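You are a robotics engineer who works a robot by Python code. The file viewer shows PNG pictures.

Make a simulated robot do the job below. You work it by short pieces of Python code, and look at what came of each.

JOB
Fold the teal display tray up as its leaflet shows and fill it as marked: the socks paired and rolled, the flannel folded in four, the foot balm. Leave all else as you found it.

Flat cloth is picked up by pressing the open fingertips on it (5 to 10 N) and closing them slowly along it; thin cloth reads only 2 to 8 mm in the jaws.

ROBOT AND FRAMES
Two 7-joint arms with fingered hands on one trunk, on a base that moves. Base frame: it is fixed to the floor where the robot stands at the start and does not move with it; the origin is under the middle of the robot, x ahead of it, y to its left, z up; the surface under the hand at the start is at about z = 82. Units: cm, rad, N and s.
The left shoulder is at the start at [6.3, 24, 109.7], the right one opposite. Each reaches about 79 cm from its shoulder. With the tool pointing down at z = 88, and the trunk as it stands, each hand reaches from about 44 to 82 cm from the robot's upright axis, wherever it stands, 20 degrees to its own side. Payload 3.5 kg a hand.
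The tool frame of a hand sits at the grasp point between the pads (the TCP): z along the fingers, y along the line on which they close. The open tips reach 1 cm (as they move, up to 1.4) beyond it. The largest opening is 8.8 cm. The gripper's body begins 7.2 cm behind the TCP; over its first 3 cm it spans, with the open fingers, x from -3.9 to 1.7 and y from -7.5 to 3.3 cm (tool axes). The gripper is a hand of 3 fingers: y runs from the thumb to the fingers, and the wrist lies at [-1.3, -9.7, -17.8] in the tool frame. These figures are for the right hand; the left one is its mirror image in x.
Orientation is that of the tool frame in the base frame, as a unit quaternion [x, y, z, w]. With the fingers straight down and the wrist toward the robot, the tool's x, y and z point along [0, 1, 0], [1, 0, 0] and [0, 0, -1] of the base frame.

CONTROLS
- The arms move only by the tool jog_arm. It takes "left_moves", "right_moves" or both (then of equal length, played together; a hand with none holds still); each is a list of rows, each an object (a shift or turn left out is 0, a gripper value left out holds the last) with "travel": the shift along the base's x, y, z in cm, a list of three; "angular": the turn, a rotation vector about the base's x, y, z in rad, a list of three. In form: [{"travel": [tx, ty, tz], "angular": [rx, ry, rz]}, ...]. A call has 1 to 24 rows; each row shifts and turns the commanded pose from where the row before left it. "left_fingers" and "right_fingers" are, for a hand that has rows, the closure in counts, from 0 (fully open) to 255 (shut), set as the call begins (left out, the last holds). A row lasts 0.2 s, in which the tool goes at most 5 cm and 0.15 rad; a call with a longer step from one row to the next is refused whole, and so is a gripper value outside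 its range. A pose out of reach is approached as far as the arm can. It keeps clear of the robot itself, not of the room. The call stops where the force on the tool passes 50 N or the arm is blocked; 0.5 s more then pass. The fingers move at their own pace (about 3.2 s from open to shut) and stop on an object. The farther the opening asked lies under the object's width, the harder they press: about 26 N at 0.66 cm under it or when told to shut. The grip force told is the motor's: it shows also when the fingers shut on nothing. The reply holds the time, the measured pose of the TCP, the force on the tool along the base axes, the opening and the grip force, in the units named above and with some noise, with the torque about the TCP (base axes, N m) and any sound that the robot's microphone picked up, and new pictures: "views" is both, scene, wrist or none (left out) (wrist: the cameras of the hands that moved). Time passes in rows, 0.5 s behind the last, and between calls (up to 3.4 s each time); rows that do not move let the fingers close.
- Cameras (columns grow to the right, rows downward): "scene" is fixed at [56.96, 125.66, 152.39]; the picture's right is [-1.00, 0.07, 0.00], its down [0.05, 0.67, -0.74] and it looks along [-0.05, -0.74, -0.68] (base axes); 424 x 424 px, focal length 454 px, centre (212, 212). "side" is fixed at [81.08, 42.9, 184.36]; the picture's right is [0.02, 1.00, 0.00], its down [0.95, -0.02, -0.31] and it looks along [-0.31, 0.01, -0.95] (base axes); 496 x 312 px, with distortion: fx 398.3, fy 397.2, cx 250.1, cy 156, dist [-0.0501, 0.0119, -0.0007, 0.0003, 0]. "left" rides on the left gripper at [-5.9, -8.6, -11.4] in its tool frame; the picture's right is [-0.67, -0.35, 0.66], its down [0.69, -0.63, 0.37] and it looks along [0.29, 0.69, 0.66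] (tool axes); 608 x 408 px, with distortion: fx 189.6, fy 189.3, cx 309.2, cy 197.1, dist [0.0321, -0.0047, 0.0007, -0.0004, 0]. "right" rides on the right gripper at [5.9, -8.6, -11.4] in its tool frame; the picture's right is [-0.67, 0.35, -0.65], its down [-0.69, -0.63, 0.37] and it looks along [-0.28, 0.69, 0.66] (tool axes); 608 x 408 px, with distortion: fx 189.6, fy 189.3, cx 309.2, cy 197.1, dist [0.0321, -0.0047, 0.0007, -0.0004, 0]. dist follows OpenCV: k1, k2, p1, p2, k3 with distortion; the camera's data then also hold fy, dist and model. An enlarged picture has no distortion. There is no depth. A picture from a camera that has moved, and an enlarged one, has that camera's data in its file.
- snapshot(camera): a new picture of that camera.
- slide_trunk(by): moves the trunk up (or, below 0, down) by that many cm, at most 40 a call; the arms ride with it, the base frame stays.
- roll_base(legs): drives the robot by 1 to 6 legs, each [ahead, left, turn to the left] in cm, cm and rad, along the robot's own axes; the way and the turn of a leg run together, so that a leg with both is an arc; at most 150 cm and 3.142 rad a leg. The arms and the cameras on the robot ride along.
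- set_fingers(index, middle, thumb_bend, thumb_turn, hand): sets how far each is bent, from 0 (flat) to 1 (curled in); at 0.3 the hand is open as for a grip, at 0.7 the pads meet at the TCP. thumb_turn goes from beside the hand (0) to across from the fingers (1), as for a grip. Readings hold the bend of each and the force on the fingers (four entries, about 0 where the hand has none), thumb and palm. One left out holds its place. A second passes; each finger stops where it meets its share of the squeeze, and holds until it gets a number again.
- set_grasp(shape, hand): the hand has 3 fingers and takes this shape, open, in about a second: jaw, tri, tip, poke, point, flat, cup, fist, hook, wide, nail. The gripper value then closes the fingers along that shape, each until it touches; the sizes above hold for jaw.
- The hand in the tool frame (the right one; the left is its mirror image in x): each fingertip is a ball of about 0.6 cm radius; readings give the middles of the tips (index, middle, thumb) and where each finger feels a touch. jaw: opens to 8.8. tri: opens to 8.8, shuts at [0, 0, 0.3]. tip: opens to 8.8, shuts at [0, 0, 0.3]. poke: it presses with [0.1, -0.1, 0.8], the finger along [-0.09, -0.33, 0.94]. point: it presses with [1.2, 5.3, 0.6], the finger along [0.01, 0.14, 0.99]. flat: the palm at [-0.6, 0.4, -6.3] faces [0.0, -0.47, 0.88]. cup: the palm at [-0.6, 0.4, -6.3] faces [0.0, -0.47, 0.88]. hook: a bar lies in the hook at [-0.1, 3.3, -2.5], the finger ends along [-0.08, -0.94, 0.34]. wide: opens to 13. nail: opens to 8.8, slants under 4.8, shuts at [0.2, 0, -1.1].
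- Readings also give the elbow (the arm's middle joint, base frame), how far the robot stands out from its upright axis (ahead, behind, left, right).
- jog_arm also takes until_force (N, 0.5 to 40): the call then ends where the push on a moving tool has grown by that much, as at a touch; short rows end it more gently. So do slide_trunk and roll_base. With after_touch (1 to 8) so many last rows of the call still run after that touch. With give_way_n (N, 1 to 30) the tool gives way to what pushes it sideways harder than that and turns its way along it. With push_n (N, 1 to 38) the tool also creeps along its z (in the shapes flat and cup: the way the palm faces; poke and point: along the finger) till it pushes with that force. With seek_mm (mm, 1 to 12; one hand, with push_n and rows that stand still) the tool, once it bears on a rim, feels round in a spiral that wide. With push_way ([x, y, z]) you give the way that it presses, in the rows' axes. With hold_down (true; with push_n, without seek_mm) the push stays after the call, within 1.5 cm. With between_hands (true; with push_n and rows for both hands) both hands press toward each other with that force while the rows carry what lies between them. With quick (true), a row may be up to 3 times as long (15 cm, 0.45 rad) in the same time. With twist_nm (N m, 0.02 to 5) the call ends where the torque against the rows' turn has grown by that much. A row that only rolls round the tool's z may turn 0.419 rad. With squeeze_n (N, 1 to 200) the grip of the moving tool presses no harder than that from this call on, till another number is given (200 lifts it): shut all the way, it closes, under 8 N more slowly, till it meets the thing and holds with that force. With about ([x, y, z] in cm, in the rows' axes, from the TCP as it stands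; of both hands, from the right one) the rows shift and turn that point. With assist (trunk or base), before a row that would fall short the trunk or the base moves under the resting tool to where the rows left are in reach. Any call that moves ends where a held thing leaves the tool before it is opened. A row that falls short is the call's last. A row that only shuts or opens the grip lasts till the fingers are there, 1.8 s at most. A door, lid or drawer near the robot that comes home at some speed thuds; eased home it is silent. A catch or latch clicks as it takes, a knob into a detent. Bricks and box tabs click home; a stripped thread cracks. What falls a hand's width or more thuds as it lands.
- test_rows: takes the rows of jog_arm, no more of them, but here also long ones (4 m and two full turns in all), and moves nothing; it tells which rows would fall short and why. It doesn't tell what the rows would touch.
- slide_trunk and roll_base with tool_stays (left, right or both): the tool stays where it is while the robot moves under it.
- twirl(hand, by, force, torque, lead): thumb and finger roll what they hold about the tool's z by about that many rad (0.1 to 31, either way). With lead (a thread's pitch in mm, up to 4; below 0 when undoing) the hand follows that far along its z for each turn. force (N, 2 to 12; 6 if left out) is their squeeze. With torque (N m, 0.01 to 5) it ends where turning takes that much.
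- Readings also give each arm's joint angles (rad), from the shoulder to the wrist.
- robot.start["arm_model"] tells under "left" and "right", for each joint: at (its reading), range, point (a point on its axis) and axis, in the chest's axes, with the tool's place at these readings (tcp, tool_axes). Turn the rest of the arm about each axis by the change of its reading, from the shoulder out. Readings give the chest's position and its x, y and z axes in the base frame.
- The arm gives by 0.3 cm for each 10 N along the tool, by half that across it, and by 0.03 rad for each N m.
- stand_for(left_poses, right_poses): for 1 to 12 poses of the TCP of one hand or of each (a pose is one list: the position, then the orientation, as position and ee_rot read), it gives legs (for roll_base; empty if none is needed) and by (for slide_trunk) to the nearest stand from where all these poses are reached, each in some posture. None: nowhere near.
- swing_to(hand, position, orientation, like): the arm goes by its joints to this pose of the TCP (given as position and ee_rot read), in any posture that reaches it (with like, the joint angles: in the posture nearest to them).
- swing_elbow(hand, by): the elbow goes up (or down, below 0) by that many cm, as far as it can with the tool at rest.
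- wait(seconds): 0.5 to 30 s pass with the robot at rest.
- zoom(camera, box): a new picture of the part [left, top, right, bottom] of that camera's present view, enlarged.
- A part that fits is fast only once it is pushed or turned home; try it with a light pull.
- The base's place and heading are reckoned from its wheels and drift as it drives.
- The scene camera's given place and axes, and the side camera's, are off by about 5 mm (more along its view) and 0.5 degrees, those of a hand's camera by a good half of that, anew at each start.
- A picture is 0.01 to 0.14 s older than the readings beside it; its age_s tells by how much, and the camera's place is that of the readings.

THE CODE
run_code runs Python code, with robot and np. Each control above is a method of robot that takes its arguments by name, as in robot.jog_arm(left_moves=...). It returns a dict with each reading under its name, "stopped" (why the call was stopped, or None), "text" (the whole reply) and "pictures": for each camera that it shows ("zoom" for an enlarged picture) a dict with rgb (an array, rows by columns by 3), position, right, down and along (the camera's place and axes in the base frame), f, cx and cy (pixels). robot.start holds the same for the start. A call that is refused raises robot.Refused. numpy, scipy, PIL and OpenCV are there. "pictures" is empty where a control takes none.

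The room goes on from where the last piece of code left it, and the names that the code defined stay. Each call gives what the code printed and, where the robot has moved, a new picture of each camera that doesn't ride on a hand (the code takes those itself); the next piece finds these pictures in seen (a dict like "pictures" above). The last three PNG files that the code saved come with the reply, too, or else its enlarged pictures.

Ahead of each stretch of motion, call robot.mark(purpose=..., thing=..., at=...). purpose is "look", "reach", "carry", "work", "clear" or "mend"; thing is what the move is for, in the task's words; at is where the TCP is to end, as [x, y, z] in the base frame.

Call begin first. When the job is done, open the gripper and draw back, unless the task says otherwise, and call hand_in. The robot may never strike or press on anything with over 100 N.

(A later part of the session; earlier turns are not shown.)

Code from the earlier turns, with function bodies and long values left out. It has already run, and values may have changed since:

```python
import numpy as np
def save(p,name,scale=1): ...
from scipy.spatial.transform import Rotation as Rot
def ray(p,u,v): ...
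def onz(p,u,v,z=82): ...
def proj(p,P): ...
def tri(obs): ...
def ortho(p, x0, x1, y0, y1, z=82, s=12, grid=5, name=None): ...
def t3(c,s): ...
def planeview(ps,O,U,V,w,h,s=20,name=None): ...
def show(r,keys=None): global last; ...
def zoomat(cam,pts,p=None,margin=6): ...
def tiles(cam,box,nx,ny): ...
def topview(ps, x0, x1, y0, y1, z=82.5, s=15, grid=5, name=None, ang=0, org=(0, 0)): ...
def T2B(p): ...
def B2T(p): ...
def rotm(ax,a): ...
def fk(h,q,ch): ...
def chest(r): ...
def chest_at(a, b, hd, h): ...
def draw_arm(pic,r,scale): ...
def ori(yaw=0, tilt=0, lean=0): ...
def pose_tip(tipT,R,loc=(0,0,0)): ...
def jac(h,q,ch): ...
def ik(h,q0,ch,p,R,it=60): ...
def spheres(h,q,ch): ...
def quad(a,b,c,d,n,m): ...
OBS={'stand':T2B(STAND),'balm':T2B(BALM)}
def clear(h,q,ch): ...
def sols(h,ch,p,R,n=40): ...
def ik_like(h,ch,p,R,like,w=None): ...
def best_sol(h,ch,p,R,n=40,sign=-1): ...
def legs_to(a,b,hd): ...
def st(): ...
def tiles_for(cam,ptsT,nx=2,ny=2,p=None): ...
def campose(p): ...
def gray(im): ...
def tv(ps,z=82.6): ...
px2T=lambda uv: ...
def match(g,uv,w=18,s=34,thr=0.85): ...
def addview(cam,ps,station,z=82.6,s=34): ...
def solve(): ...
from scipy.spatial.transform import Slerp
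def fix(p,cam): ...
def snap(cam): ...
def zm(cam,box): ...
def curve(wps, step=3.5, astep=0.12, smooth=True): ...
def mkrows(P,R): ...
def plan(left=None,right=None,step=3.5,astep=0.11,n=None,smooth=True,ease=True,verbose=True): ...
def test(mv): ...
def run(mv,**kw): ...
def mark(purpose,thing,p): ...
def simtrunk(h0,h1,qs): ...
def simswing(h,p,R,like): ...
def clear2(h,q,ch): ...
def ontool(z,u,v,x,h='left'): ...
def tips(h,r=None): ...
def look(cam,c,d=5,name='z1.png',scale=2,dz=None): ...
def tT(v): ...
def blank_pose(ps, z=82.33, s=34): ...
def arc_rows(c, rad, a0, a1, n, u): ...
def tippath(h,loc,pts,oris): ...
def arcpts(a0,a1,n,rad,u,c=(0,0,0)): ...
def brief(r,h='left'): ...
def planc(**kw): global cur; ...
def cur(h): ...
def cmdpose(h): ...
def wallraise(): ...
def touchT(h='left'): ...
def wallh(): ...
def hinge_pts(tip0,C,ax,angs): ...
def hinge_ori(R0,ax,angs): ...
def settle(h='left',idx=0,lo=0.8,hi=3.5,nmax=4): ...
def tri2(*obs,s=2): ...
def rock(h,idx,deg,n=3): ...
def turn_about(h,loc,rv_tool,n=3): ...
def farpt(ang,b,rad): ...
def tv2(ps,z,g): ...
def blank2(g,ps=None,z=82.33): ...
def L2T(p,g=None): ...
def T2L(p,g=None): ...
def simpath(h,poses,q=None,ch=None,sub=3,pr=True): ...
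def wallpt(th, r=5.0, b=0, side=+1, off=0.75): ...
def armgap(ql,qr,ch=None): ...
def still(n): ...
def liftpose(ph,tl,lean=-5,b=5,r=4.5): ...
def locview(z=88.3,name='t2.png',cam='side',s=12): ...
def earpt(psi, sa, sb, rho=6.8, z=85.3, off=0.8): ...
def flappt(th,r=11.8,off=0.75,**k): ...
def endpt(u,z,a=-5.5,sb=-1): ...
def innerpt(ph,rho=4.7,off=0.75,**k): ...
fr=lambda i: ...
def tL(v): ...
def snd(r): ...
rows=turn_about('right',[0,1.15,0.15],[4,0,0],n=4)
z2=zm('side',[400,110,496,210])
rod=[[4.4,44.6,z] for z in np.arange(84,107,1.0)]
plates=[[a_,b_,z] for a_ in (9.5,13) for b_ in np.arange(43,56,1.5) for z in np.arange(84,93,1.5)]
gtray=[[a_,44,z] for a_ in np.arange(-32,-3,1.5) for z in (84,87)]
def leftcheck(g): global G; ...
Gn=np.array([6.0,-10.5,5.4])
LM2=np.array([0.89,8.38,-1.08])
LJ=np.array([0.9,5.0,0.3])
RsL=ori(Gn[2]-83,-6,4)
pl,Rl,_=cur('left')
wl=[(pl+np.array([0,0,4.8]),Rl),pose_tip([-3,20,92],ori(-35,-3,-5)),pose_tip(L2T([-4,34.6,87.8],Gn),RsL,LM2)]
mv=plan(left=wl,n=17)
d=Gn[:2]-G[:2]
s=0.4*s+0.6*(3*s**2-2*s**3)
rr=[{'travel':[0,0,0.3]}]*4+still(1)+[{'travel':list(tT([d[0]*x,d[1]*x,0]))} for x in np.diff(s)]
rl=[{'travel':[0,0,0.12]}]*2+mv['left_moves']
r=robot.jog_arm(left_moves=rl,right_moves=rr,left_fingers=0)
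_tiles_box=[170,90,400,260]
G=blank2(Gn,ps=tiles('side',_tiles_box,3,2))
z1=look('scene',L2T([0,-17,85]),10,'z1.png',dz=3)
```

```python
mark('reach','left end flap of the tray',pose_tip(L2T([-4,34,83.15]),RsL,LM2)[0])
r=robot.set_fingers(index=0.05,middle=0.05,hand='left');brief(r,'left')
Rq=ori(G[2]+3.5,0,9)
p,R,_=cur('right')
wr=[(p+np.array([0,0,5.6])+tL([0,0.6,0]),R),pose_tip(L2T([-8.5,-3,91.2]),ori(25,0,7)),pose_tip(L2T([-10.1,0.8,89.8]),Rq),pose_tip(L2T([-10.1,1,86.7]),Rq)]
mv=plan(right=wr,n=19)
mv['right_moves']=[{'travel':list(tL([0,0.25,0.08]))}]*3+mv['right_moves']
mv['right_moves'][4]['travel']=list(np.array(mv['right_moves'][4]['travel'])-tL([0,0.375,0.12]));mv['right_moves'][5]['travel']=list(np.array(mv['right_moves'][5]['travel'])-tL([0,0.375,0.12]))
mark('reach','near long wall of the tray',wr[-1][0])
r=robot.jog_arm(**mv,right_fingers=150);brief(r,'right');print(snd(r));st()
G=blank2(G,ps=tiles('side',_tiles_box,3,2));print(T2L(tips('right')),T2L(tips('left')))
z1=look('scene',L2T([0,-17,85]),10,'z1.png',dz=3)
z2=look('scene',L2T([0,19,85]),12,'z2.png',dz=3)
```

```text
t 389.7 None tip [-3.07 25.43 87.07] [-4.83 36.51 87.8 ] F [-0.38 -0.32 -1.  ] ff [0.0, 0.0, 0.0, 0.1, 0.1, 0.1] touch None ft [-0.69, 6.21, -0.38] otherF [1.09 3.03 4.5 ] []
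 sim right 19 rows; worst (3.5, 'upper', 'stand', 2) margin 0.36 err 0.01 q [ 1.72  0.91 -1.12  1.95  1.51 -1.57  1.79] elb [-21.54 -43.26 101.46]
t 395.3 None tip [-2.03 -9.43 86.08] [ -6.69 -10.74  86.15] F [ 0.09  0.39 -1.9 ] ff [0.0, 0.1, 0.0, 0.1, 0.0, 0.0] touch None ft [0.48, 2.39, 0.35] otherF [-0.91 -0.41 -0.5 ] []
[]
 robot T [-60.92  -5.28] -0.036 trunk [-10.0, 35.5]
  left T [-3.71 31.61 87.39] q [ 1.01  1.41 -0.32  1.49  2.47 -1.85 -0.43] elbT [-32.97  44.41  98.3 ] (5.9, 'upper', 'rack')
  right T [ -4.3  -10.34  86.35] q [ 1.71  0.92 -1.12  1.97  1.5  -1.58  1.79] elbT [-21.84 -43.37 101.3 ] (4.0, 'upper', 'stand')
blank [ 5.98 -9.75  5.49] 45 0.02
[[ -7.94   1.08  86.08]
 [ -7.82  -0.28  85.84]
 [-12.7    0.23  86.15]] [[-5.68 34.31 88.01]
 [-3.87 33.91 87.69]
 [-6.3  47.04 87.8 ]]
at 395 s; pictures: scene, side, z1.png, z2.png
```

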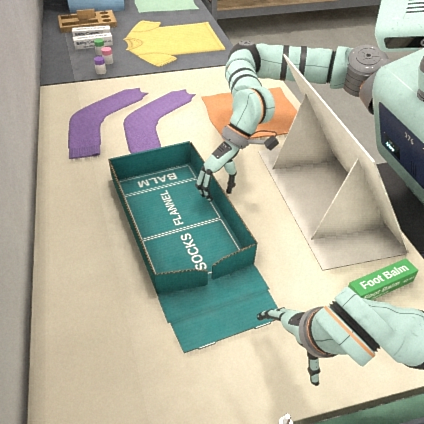

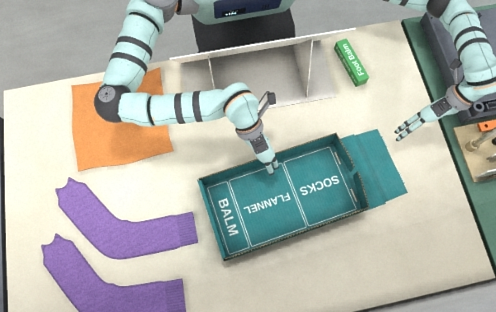

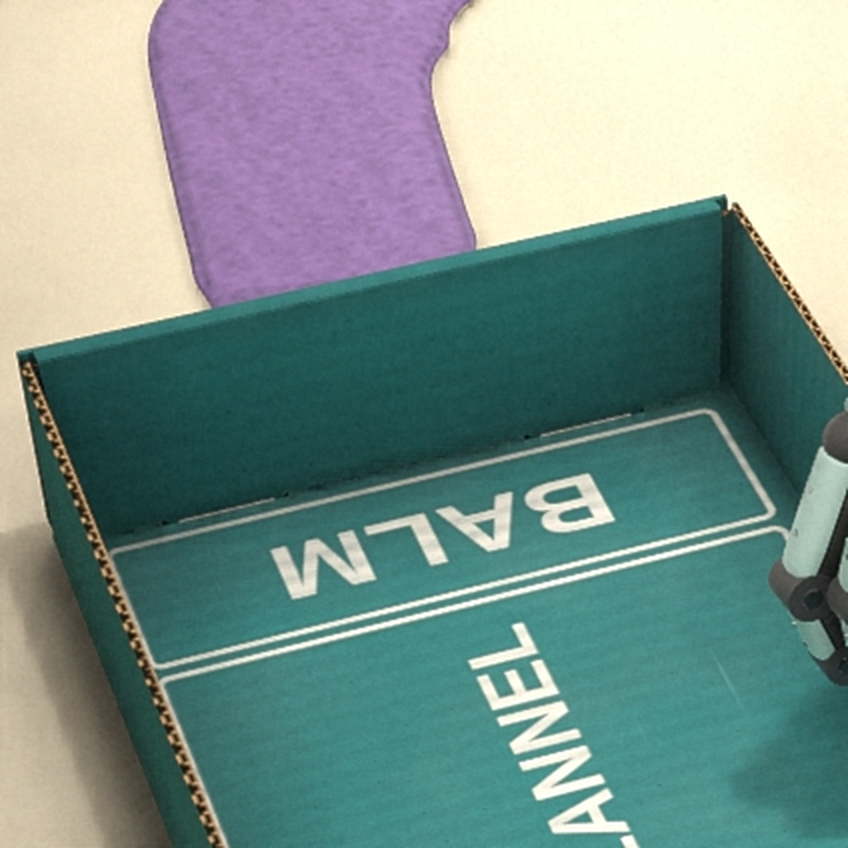

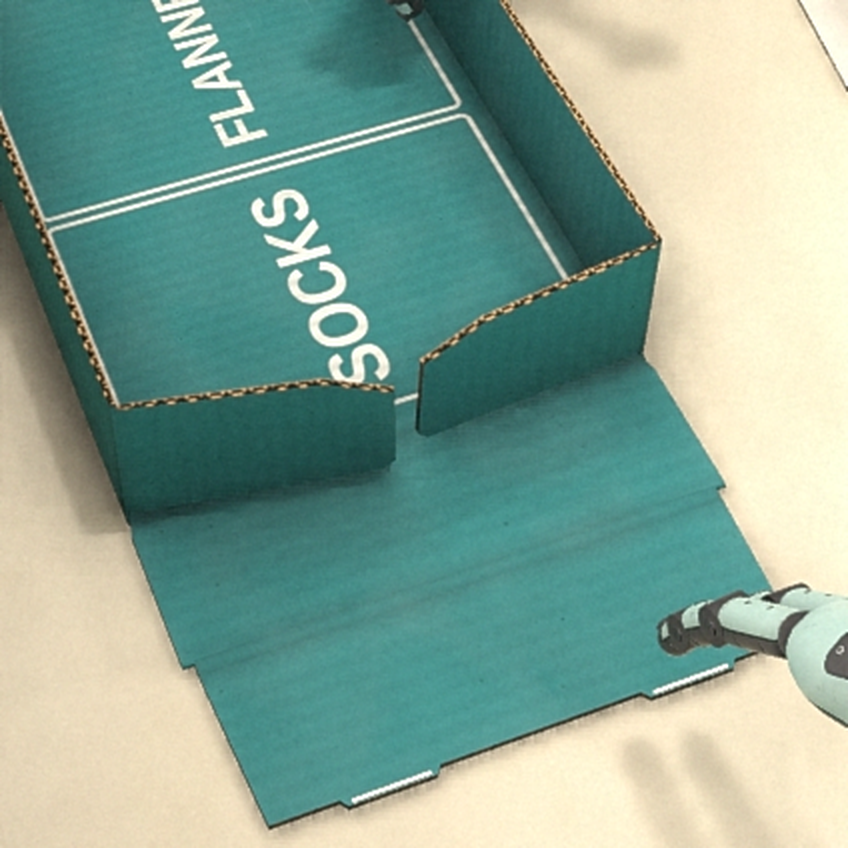

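```python
mark('work','left end flap of the tray',pose_tip(L2T([-4,34.1,83.15]),RsL,LM2)[0])
r=robot.jog_arm(right_moves=still(1),right_fingers=255,squeeze_n=15);brief(r,'right')
mv=plan(left=[pose_tip(L2T([-4,34.1,83.15]),RsL,LM2)],n=8)
mv['right_moves']=still(1)+[{'travel':list(tL([0.05,0,z]))} for z in (0.3,0.5,0.6,0.7,0.7,0.6,0.4)]
r=robot.jog_arm(**mv);brief(r,'right');brief(r,'left')
print(T2L(tips('left')))
z1=look('scene',L2T([-3,28,85]),8,'z1.png',dz=3)
z2=look('side',L2T([-3,28,85]),8,'z2.png',dz=3)
```

```text
t 397.4 None tip [-4.13 -9.5  86.12] [ -5.14 -10.43  86.2 ] F [ 0.07  0.29 -2.  ] ff [8.7, 5.5, 0.0, 0.0, 14.1, 0.0] touch [[0.76, -0.12, 0.45], [-0.82, -0.02, 0.31], [0.01, -0.37, 0.12]] ft [0.77, 0.3, 0.33] otherF [-0.91 -0.41 -0.6 ] []
 sim left 8 rows; worst (3.6, 'palm', 'table', 8) margin 0.39 err 0.01 q [ 0.89  1.37 -0.29  1.49  2.4  -1.78 -0.52] elb [-33.5   44.48  96.06]
t 399.5 None tip [-3.6  -9.94 89.82] [ -4.76 -10.41  89.91] F [-0.07 -0.29 -3.9 ] ff [9.7, 6.4, 0.1, 0.0, 14.9, 0.0] touch [[0.19, 0.01, 0.33], [-0.78, -0.07, 0.4], [-0.06, -0.44, 0.33]] ft [0.25, 0.34, 0.35] otherF [-0.92  0.92  1.  ] []
t 399.5 None tip [-3.17 24.15 83.48] [-4.91 36.78 83.26] F [-0.92  0.92  1.  ] ff [0.0, 0.0, 0.1, 0.1, 0.1, 0.1] touch None ft [-0.87, 7.61, -1.52] otherF [-0.07 -0.29 -3.9 ] []
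[[-5.86 34.62 83.48]
 [-4.06 34.2  83.15]
 [-6.38 47.35 83.26]]
at 399 s; pictures: scene, side, z1.png, z2.png
```

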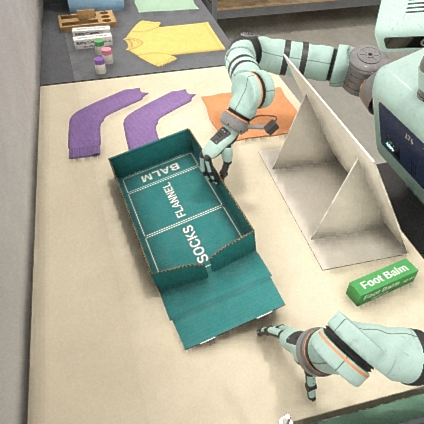

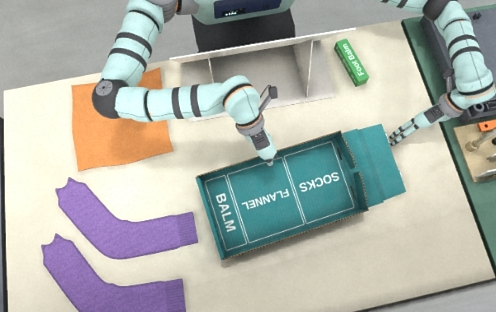

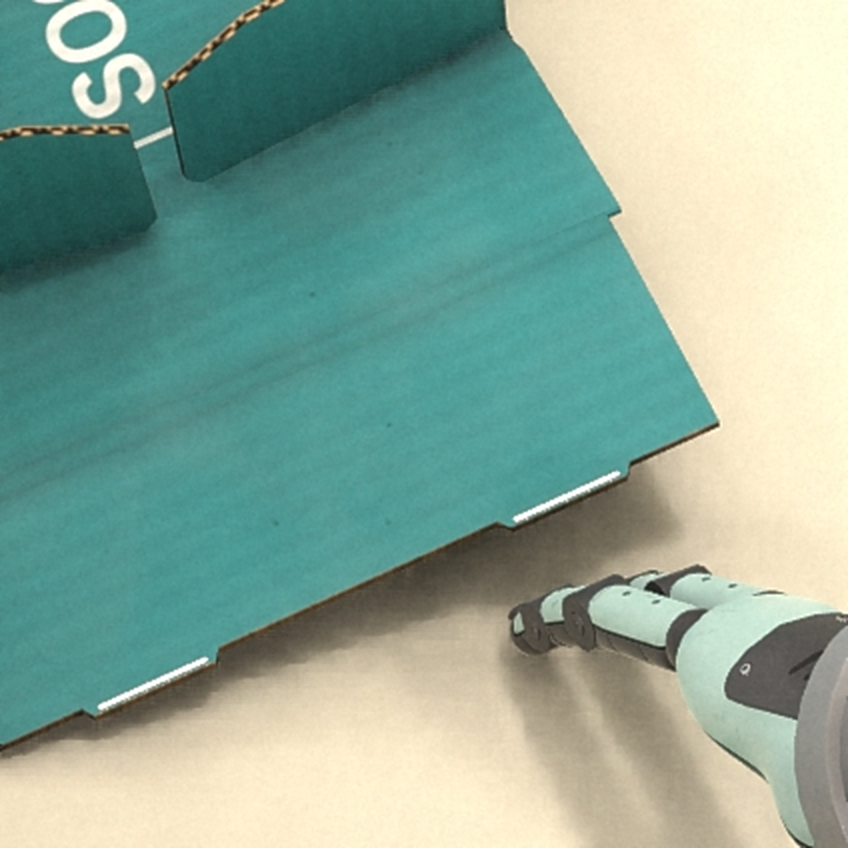

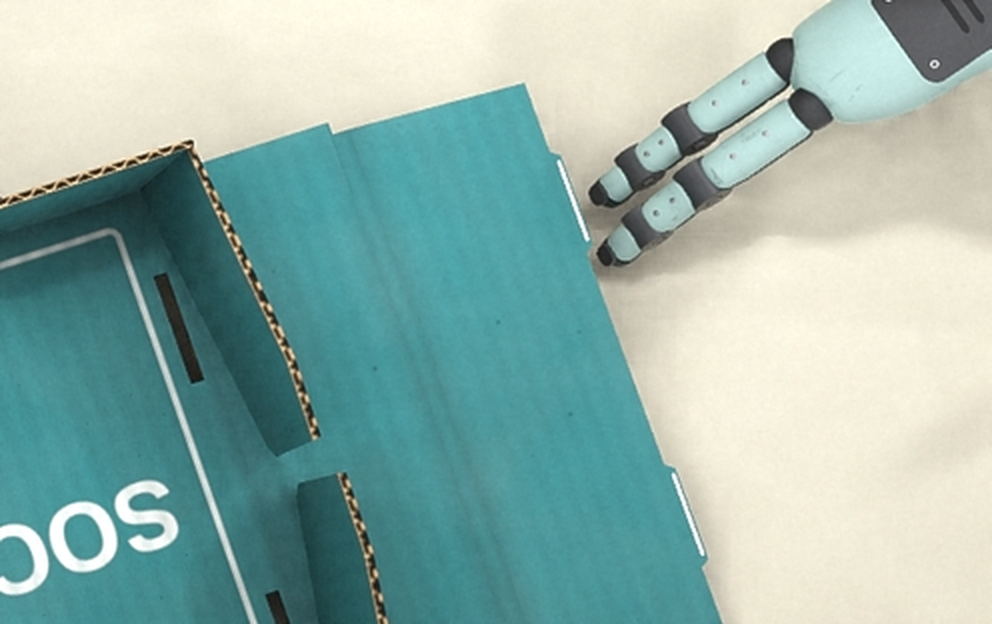

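```python
t=tri2((z1,515,519),(z2,587,238));print(T2L(t[0]),t[1])
k=dict(a=-3.6,sb=1)
P=[np.array([-4,34.1,83.15]),np.array([-4,32.5,83.2]),np.array([-3.9,31.1,83.5]),np.array([-3.7,30.7,84.3])]+[flappt(th,r=11.5,**k) for th in (18,22,26,31,36,42,48,54,59)]
rows=tippath('left',LM2,[L2T(p) for p in P],[RsL]*len(P))
rr=still(2)+[{'travel':list(tL([-0.05,0,-z]))} for z in (0.4,0.7,0.8,0.8,0.7,0.5,0.35)]+still(len(rows)-9)
mark('work','left end wall of the tray',pose_tip(L2T(P[-1]),RsL,LM2)[0])
r=robot.jog_arm(left_moves=rows,right_moves=rr);brief(r,'right');brief(r,'left');print(snd(r))
Gp=G.copy();G=blank2(G,ps=tiles('side',_tiles_box,3,2))
print(T2L(tips('left')),[T2L(p) for i,p in touchT('left')])
z1=look('scene',L2T([0,21,87]),11,'z1.png',dz=5)
z2=look('side',L2T([0,21,87]),11,'z2.png',dz=5)
```

```text
[-4.13 32.29 85.13] [0.01, 0.01]
t 402.3 None tip [ -4.04 -10.07  85.96] [ -4.95 -10.55  86.02] F [ 1.61 -1.49  5.7 ] ff [11.3, 8.6, 0.0, 0.0, 17.1, 0.0] touch [[0.16, -0.08, 0.31], [-0.65, -0.22, 0.36], [-0.07, -0.37, 0.25]] ft [0.2, 0.21, 0.27] otherF [-1.03  3.61 -1.7 ] []
t 402.3 None tip [-2.12 16.   91.9 ] [-3.8  28.59 91.76] F [-1.03  3.61 -1.7 ] ff [0.0, 1.5, 0.1, 0.0, 0.1, 0.0] touch [None, [0.57, 8.95, -1.71], None] ft [-0.92, 7.57, -1.46] otherF [ 1.61 -1.49  5.7 ] []
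[]
blank [  5.81 -10.54   1.81] 45 0.03
[[-7.09 26.78 91.9 ]
 [-5.04 26.17 91.66]
 [-8.38 39.41 91.76]] [array([-5.39, 25.66, 92.1 ])]
at 402 s; pictures: scene, side, z1.png, z2.png
```

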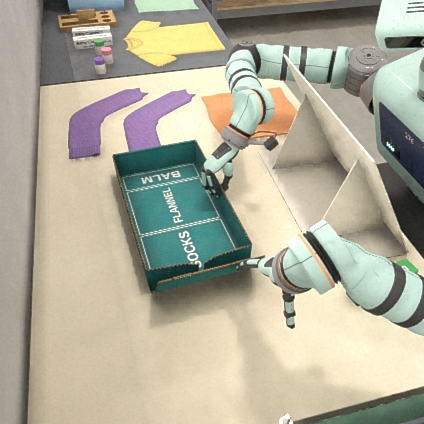

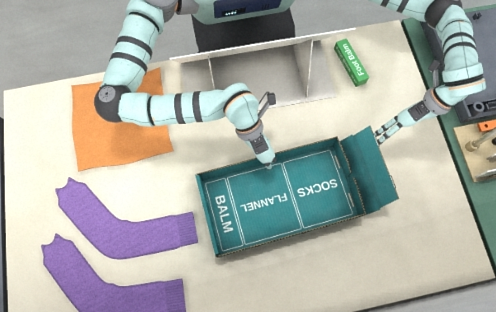

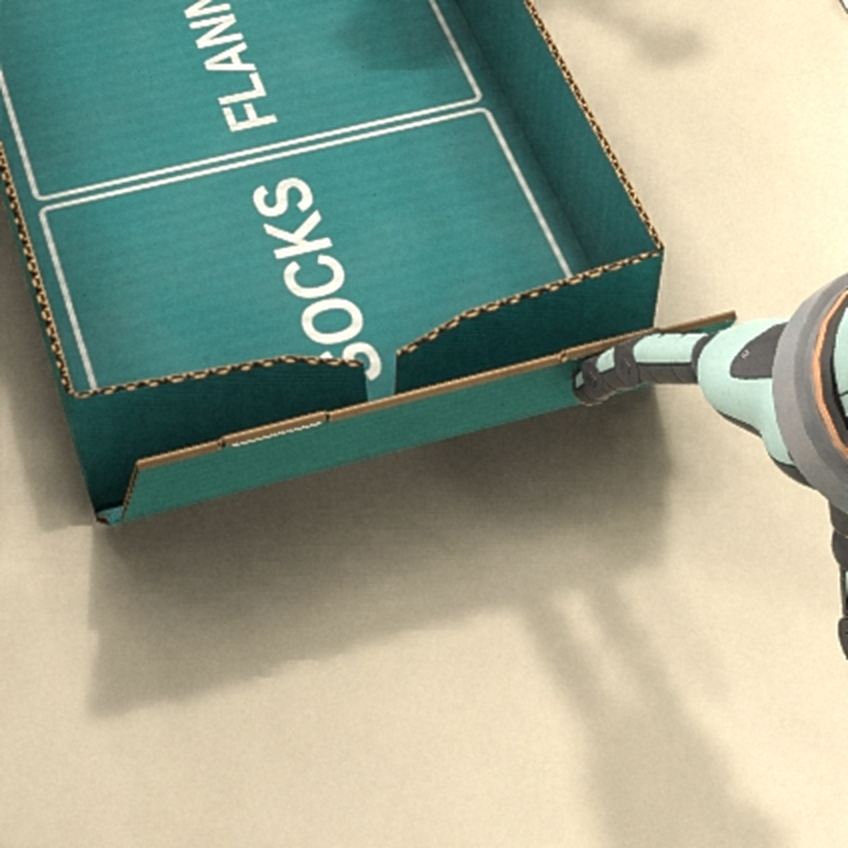

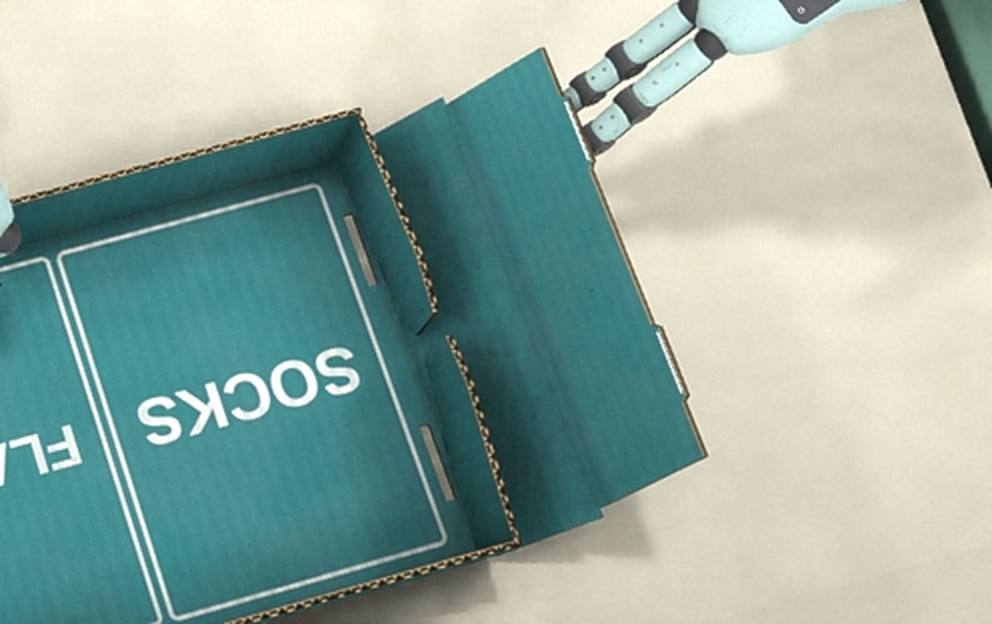

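```python
t0=T2L(tips('left'))[1];R0=cur('left')[1];R1=ori(G[2]-88,-2,4);A=-1.8
P=[t0]+[flappt(th,r=r_,a=a_,off=o_,sb=1) for th,r_,a_,o_ in [(61,11.5,-4.4,.75),(65,11.5,-3.5,.75),(70,11.4,-2.6,.75),(75,11.3,-2.0,.8),(80,11.2,A,.9),(85,11.1,A,1.0),(90,11.0,A,1.1)]]+[innerpt(ph,4.5,1.1,a=A,sb=1) for ph in (12,24)]
for s in np.linspace(0,1,7):
    al=np.radians(26+50*s);c=np.array([-0.6*s,6.4+0.2*s]);rr_=4.95-0.1*s
    P.append(endpt(c[0]+rr_*np.sin(al),c[1]+rr_*np.cos(al),a=A,sb=1))
sl=Slerp([0,1],Rot.from_matrix([R0,R1]))
fr=lambda i:min(1,max(0,(i-0.5)/6.5))
PP_=[pose_tip(L2T(p),sl(min(1,i/8)).as_matrix(),LM2+(LJ-LM2)*fr(i)) for i,p in enumerate(P)]
q=simpath('left',PP_[4::4]);print(armgap(q,cur('right')[2]))
rows=mkrows(np.array([p for p,_ in PP_]),np.array([R for _,R in PP_]))
mark('work','left end wall of the tray',PP_[-1][0])
r=robot.jog_arm(left_moves=rows,left_fingers=0);brief(r,'left');brief(r,'right');print(snd(r))
Gp=G.copy();G=blank2(G,ps=tiles('side',_tiles_box,3,2))
print(T2L(tips('left')),[T2L(p) for i,p in touchT('left')])
z1=look('scene',L2T([0,17,87]),11,'z1.png',dz=4)
z2=look('side',L2T([0,17,86]),11,'z2.png',dz=4)
w=zoomat('right',T2B(L2T(np.array([[-11,19,82],[11,19,82],[-11,19,90],[11,19,90],[0,12,82]],float))),margin=5);save(w,'w.png',2)
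```

```text
[((8.7, 'upper', 'rack'), 0.43, 0.0), ((7.6, 'upper', 'stand'), 0.45, 0.0), ((6.9, 'upper', 'stand'), 0.51, 0.01), ((6.7, 'upper', 'stand'), 0.57, 0.01)] [ 1.48  0.94 -0.58  1.38  2.29 -1.86 -0.19]
(14.8, 'palm', 'palm')
t 406.1 None tip [ 2.02  3.33 90.57] [ 1.92 14.49 90.61] F [-0.28  0.58  3.  ] ff [0.0, 2.4, 0.0, 0.0, 0.0, 0.0] touch [None, [0.81, 7.27, 0.34], None] ft [-0.58, 6.07, -0.25] otherF [1.9 0.7 5.4] []
t 406.1 None tip [ -4.05 -10.1   85.97] [ -4.96 -10.57  86.03] F [1.9 0.7 5.4] ff [11.4, 8.5, 0.1, 0.1, 16.7, 0.0] touch [[0.22, -0.13, 0.25], [-0.69, -0.23, 0.29], [-0.13, -0.45, 0.21]] ft [0.2, 0.21, 0.27] otherF [-0.28  0.58  3.  ] []
[]
blank [  5.81 -10.54   1.79] 43 0.06
[[-3.35 13.98 90.57]
 [-1.64 13.3  90.49]
 [-3.11 25.14 90.61]] [array([-1.89, 12.85, 90.04])]
at 406 s; pictures: scene, side, z1.png, z2.png, w.png
```

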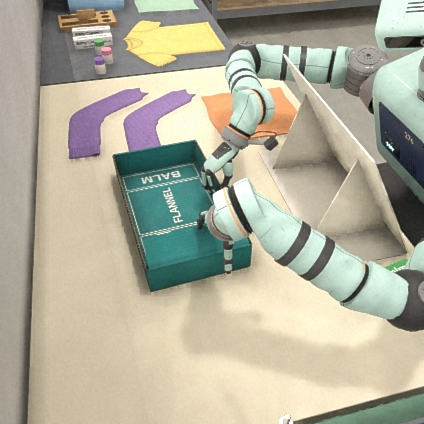

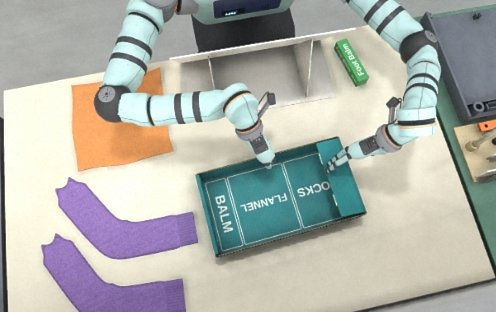

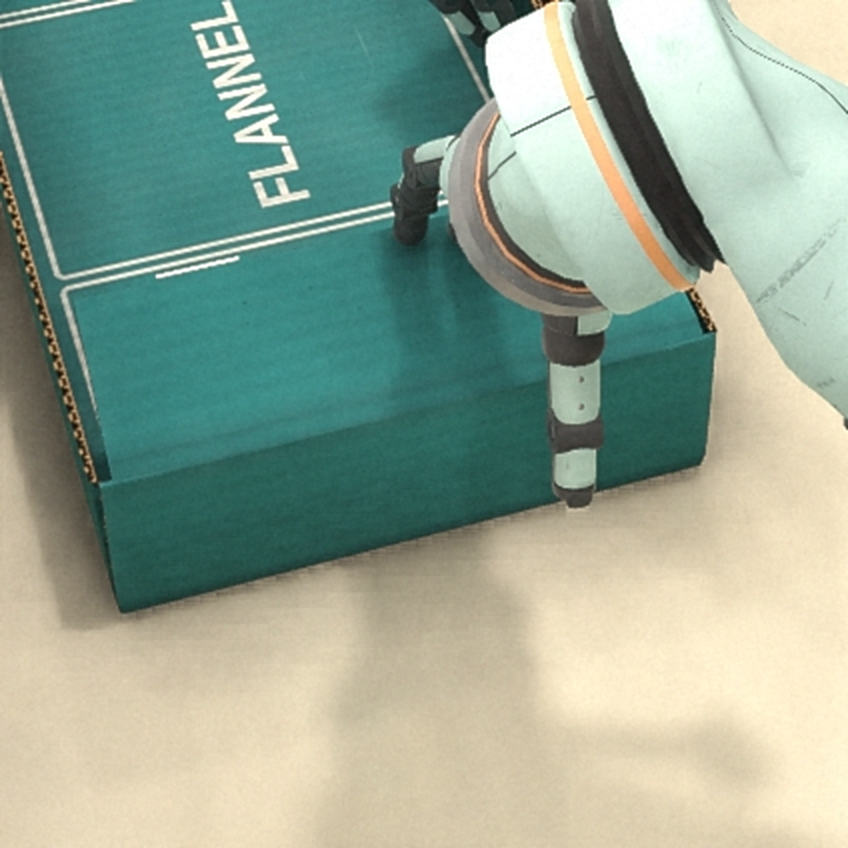

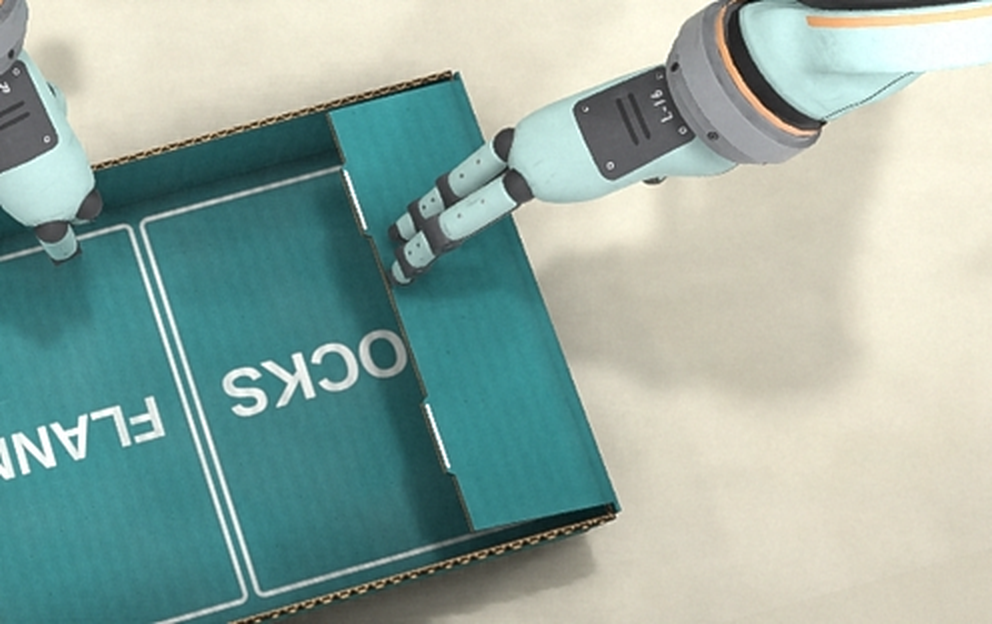

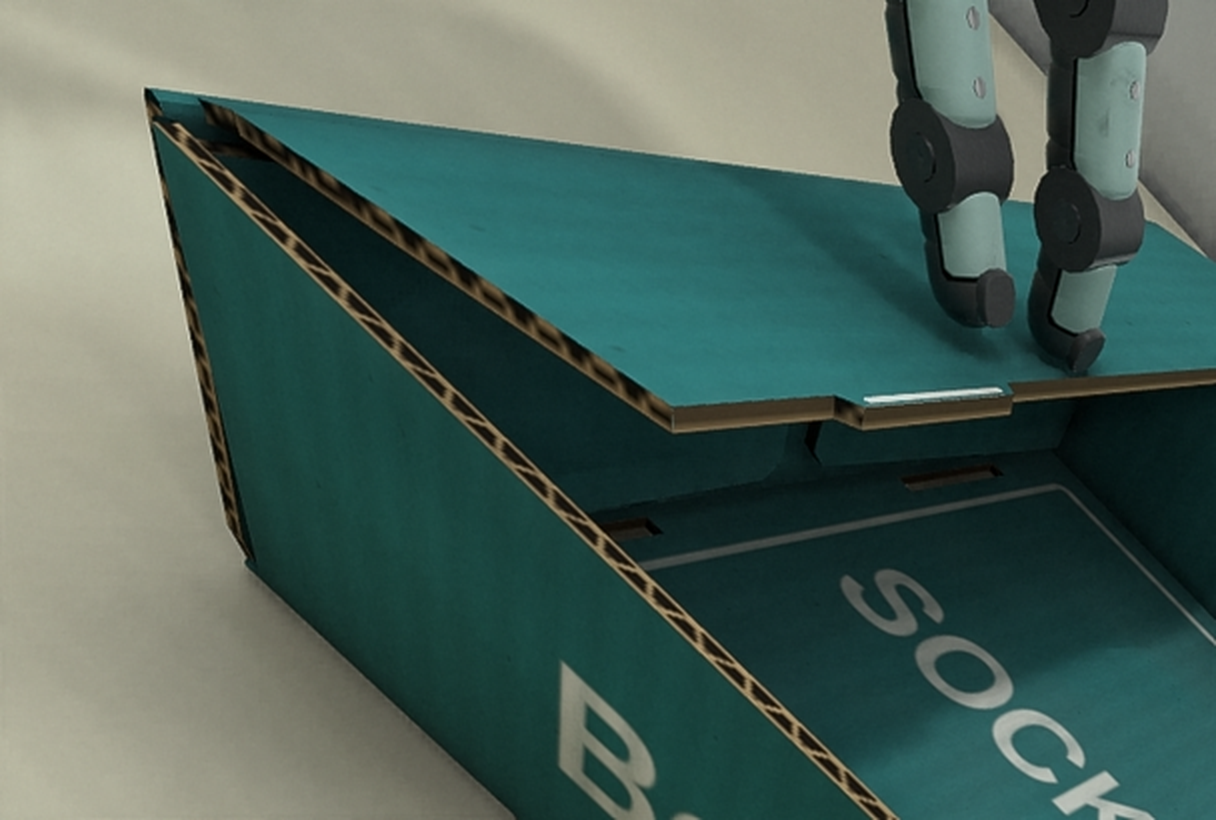

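```python
r=robot.wait(seconds=0.5);brief(r,'left');print(last['left_fingertips'],T2L(tips('left')),T2L(B2T(cur('left')[0])))
```

```text
t 406.6 None tip [ 2.01  3.36 90.52] [ 1.91 14.52 90.56] F [-0.03  0.31  2.7 ] ff [0.0, 2.4, 0.0, 0.0, 0.1, 0.0] touch [None, [0.71, 7.02, 0.53], None] ft [-0.58, 6.07, -0.25] otherF [1.69 0.23 5.4 ] []
[[-0.58, 6.07, -0.25], [1.03, 6.5, -0.01], [0.05, -5.07, 0.05]] [[-3.37 14.01 90.52]
 [-1.73 13.65 90.38]
 [-3.12 25.17 90.56]] [-2.99 20.11 90.47]
at 407 s; pictures: scene, side
```

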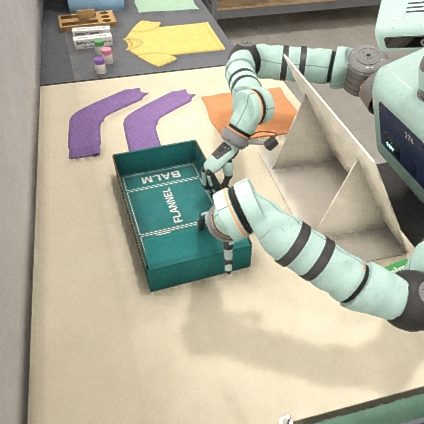

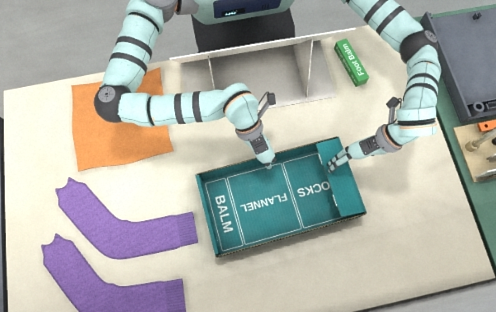

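```python
mark('work','left inner wall of the tray',T2B(L2T(endpt(0.2,3.9,a=-2.4,sb=1))))
r=robot.set_fingers(index=0.35,middle=0.35,hand='left');brief(r,'left');print(last['left_fingertips'],T2L(tips('left')))
c0=T2L(B2T(cur('left')[0]));u0=19.2-c0[1];z0=c0[2]-82.2;print(u0,z0)
R1=cur('left')[1];R2=ori(G[2]-91,0,4);sl=Slerp([0,1],Rot.from_matrix([R1,R2]))
I=np.arange(0,13)
uu=np.interp(I,[0,2,4,7,10,12],[u0,u0+0.55,0.3,0.15,-0.15,-0.1]);zz=np.interp(I,[0,2,4,7,10,12],[z0,z0-0.25,7.3,5.8,4.5,4.1])
PP_=[(T2B(L2T(endpt(uu[i],zz[i],a=c0[0]+0.6*i/12,sb=1))),sl(min(1,i/8)).as_matrix()) for i in I]
rows=mkrows(np.array([p for p,_ in PP_]),np.array([R for _,R in PP_]))
r=robot.jog_arm(left_moves=rows[:3]);brief(r,'left');print(last['left_fingertips'],T2L(tips('left')))
```

```text
t 407.8 None tip [ 1.95  4.92 90.05] [ 1.89 14.52 90.57] F [0.03 0.61 2.7 ] ff [0.1, 2.9, 0.0, 0.0, 0.0, 0.0] touch [None, [0.58, 6.16, 0.9], None] ft [-0.55, 4.53, 0.29] otherF [0.01 0.51 5.2 ] []
[[-0.55, 4.53, 0.29], [1.01, 5.85, 0.26], [0.05, -5.07, 0.05]] [[-3.37 15.57 90.05]
 [-1.77 14.31 90.16]
 [-3.14 25.18 90.57]]
-0.9102154801438864 8.289999999999992
t 408.9 None tip [ 2.12  4.25 89.33] [ 2.19 13.72 89.87] F [-0.3   2.32  2.1 ] ff [0.0, 2.4, 0.0, 0.0, 0.0, 0.0] touch [None, [0.51, 5.72, 0.96], None] ft [-0.47, 4.39, 0.39] otherF [-0.02 -0.1   5.1 ] []
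[[-0.47, 4.39, 0.39], [0.9, 5.4, 0.4], [0.05, -5.07, 0.05]] [[-3.23 14.91 89.33]
 [-1.85 13.91 89.4 ]
 [-2.86 24.36 89.87]]
at 409 s; pictures: scene, side
```

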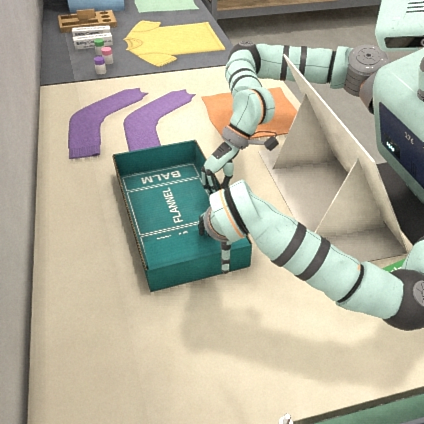

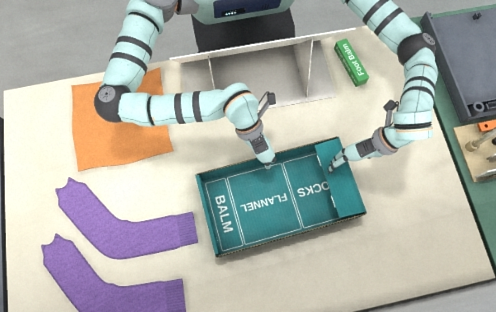

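```python
rows2=rows[3:]+[{'travel':list(tL([0,-0.05,0]))}]*5+still(6)
r=robot.jog_arm(left_moves=rows2,left_fingers=255,squeeze_n=200);brief(r,'left');brief(r,'right');print(last['left_fingertips'],last['left_grip_width'],snd(r))
G=blank2(G,ps=tiles('side',_tiles_box,3,2))
print(T2L(tips('left')),[T2L(p) for i,p in touchT('left')])
z2=look('side',L2T([0,17,85]),10,'z2.png',dz=3)
```

```text
t 413.0 None tip [ 2.28  4.87 86.02] [ 2.67  9.95 86.29] F [-0.47 -1.64  2.8 ] ff [4.3, 0.2, 0.0, 0.0, 0.1, 0.0] touch [[-0.59, 3.01, 0.61], None, None] ft [-0.58, 3.44, 0.26] otherF [1.69 1.16 4.8 ] []
t 413.0 None tip [ -3.97 -10.06  85.96] [ -4.97 -10.61  85.98] F [1.69 1.16 4.8 ] ff [10.7, 9.8, 0.0, 0.0, 17.4, 0.0] touch [[0.28, -0.02, 0.24], [-0.68, -0.08, 0.25], [-0.17, -0.46, 0.14]] ft [0.26, 0.3, 0.28] otherF [-0.47 -1.64  2.8 ] []
[[-0.58, 3.44, 0.26], [0.88, 3.55, 0.32], [-0.1, -1.63, 0.05]] 4.34 []
blank [  5.81 -10.54   1.79] 42 0.07
[[-3.05 15.52 86.02]
 [-1.59 15.38 86.06]
 [-2.49 20.58 86.29]] [array([-3.03, 15.95, 85.67])]
at 415 s; pictures: scene, side, z2.png
```

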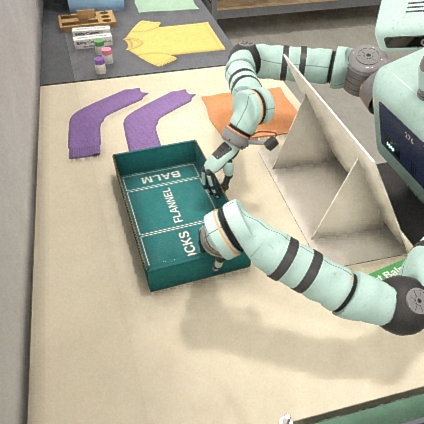

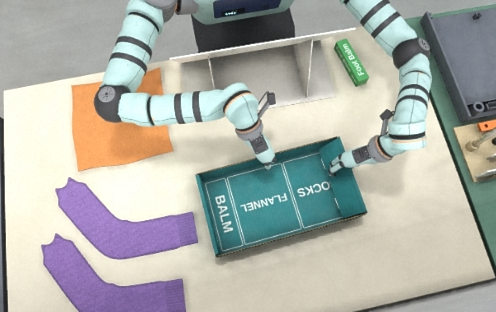

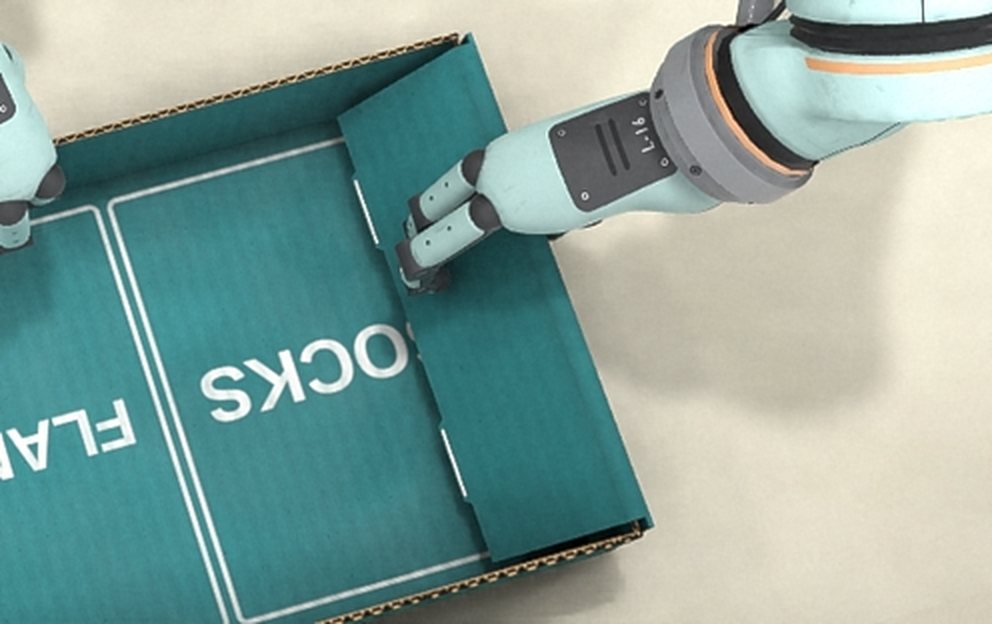

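```python
r=robot.jog_arm(left_moves=[{'travel':list(tL([0,-0.02,-0.18]))}]*5+still(3));brief(r,'left');print(last['left_fingertips'],last['left_grip_width'],snd(r))
if last['left_finger forces'][4]>1:
    p,R,_=cur('left');loc=np.array(last['left_fingertips'][2]);t=tips('left')[2];n=18
    pts_=[t+np.array(B2T(T2B([0,0,0])+tL([0,0.75*i/n,0]))) for i in range(n+1)]
    ors=[R@Rot.from_euler('x',-15*i/n,degrees=True).as_matrix() for i in range(n+1)]
    simpath('left',[pose_tip(pts_[-1],ors[-1],loc)])
    r=robot.jog_arm(left_moves=tippath('left',loc,pts_,ors)+still(4));brief(r,'left');brief(r,'right');print(last['left_fingertips'],last['left_grip_width'],snd(r))
G=blank2(G,ps=tiles('side',_tiles_box,3,2))
print(T2L(tips('left')),[T2L(p) for i,p in touchT('left')])
z2=look('side',L2T([0,17,85]),9,'z2.png',dz=3)
```

```text
t 418.7 None tip [ 2.23  5.11 85.09] [ 2.73  9.96 85.4 ] F [-0.04 -1.53  4.2 ] ff [3.8, 0.0, 0.0, 0.0, 0.1, 0.0] touch [[-0.42, 2.9, 0.46], None, None] ft [-0.57, 3.18, 0.33] otherF [-0.2   1.38  4.5 ] []
[[-0.57, 3.18, 0.33], [0.88, 3.55, 0.32], [0.01, -1.67, 0.08]] 4.24 []
blank [  5.81 -10.54   1.8 ] 43 0.07
[[-3.08 15.75 85.09]
 [-1.65 15.36 85.2 ]
 [-2.44 20.59 85.4 ]] [array([-2.92, 16.03, 84.97])]
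at 421 s; pictures: scene, side, z2.png
```

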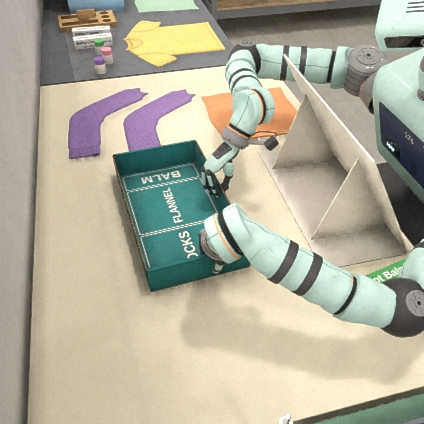

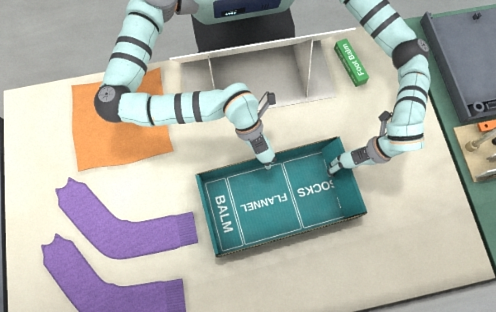

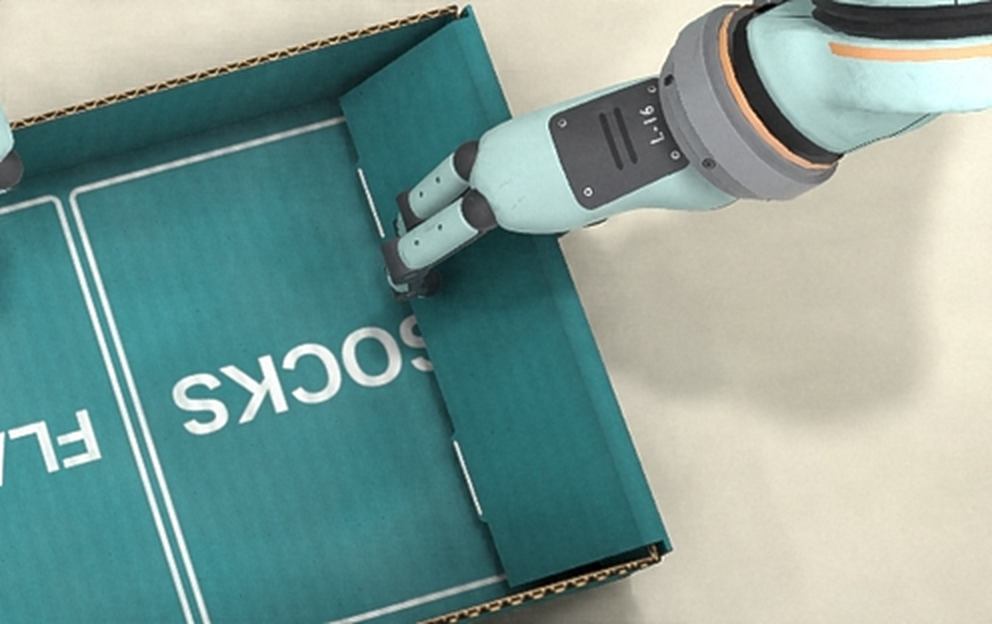

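```python
r=robot.jog_arm(left_moves=[{'travel':list(tL([0,-0.2,0]))}]*3+still(5),left_fingers=255,squeeze_n=200);brief(r,'left');print(last['left_fingertips'],last['left_grip_width'],snd(r))
if last['left_finger forces'][4]>1:
    p,R,_=cur('left');loc=np.array(last['left_fingertips'][2]);t=tips('left')[2];n=18
    pts_=[t+np.array(B2T(T2B([0,0,0])+tL([0,1.1*i/n,0]))) for i in range(n+1)]
    ors=[R@Rot.from_euler('x',-15*i/n,degrees=True).as_matrix() for i in range(n+1)]
    simpath('left',[pose_tip(pts_[-1],ors[-1],loc)])
    r=robot.jog_arm(left_moves=tippath('left',loc,pts_,ors)+still(4));brief(r,'left');brief(r,'right');print(last['left_fingertips'],last['left_grip_width'],snd(r))
G=blank2(G,ps=tiles('side',_tiles_box,3,2))
print(T2L(tips('left')),[T2L(p) for i,p in touchT('left')])
z2=look('side',L2T([0,17,85]),9,'z2.png',dz=3)
```

```text
t 424.7 None tip [ 2.37  6.   84.94] [ 2.82  8.86 85.16] F [1.04 9.2  0.1 ] ff [5.3, 0.6, 0.1, 0.0, 14.1, 0.0] touch [[-0.48, 1.64, 0.33], [0.87, 1.77, 0.4], [0.03, -0.53, 0.09]] ft [-0.56, 2.02, 0.25] otherF [-1.74 -6.37  4.  ] []
[[-0.56, 2.02, 0.25], [0.9, 2.21, 0.24], [-0.05, -0.84, 0.1]] 2.39 []
[((3.5, 'upper', 'table'), 0.53, 0.0)] [ 1.25  0.88 -0.42  1.32  2.34 -1.71 -0.51]
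t 430.1 None tip [ 2.25  6.8  85.61] [ 2.61  9.22 85.4 ] F [-0.48 -2.15 -2.3 ] ff [12.9, 5.4, 0.0, 0.0, 18.2, 0.0] touch [[-0.48, 1.83, 0.24], [1.0, 1.8, 0.25], [-0.15, 0.09, 0.01]] ft [-0.5, 2.12, 0.34] otherF [-0.55 -0.18  3.  ] []
t 430.1 None tip [-4.01 -9.6  85.93] [ -5.14 -10.36  85.93] F [-0.55 -0.18  3.  ] ff [10.5, 6.3, 0.0, 0.0, 17.6, 0.2] touch [[0.77, 0.03, 0.38], [-0.91, -0.23, 0.45], [0.03, -0.39, 0.18]] ft [0.71, 0.44, 0.3] otherF [-0.48 -2.15 -2.3 ] []
[[-0.5, 2.12, 0.34], [1.07, 2.19, 0.29], [-0.13, -0.27, -0.03]] 2.13 []
blank [  5.74 -10.43   1.6 ] 42 0.11
[[-3.01 17.32 85.61]
 [-1.45 17.24 85.79]
 [-2.58 19.72 85.4 ]] [array([-2.98, 17.63, 85.64]), array([-1.51, 17.63, 85.73]), array([-2.61, 19.36, 85.45])]
at 430 s; pictures: scene, side, z2.png
```

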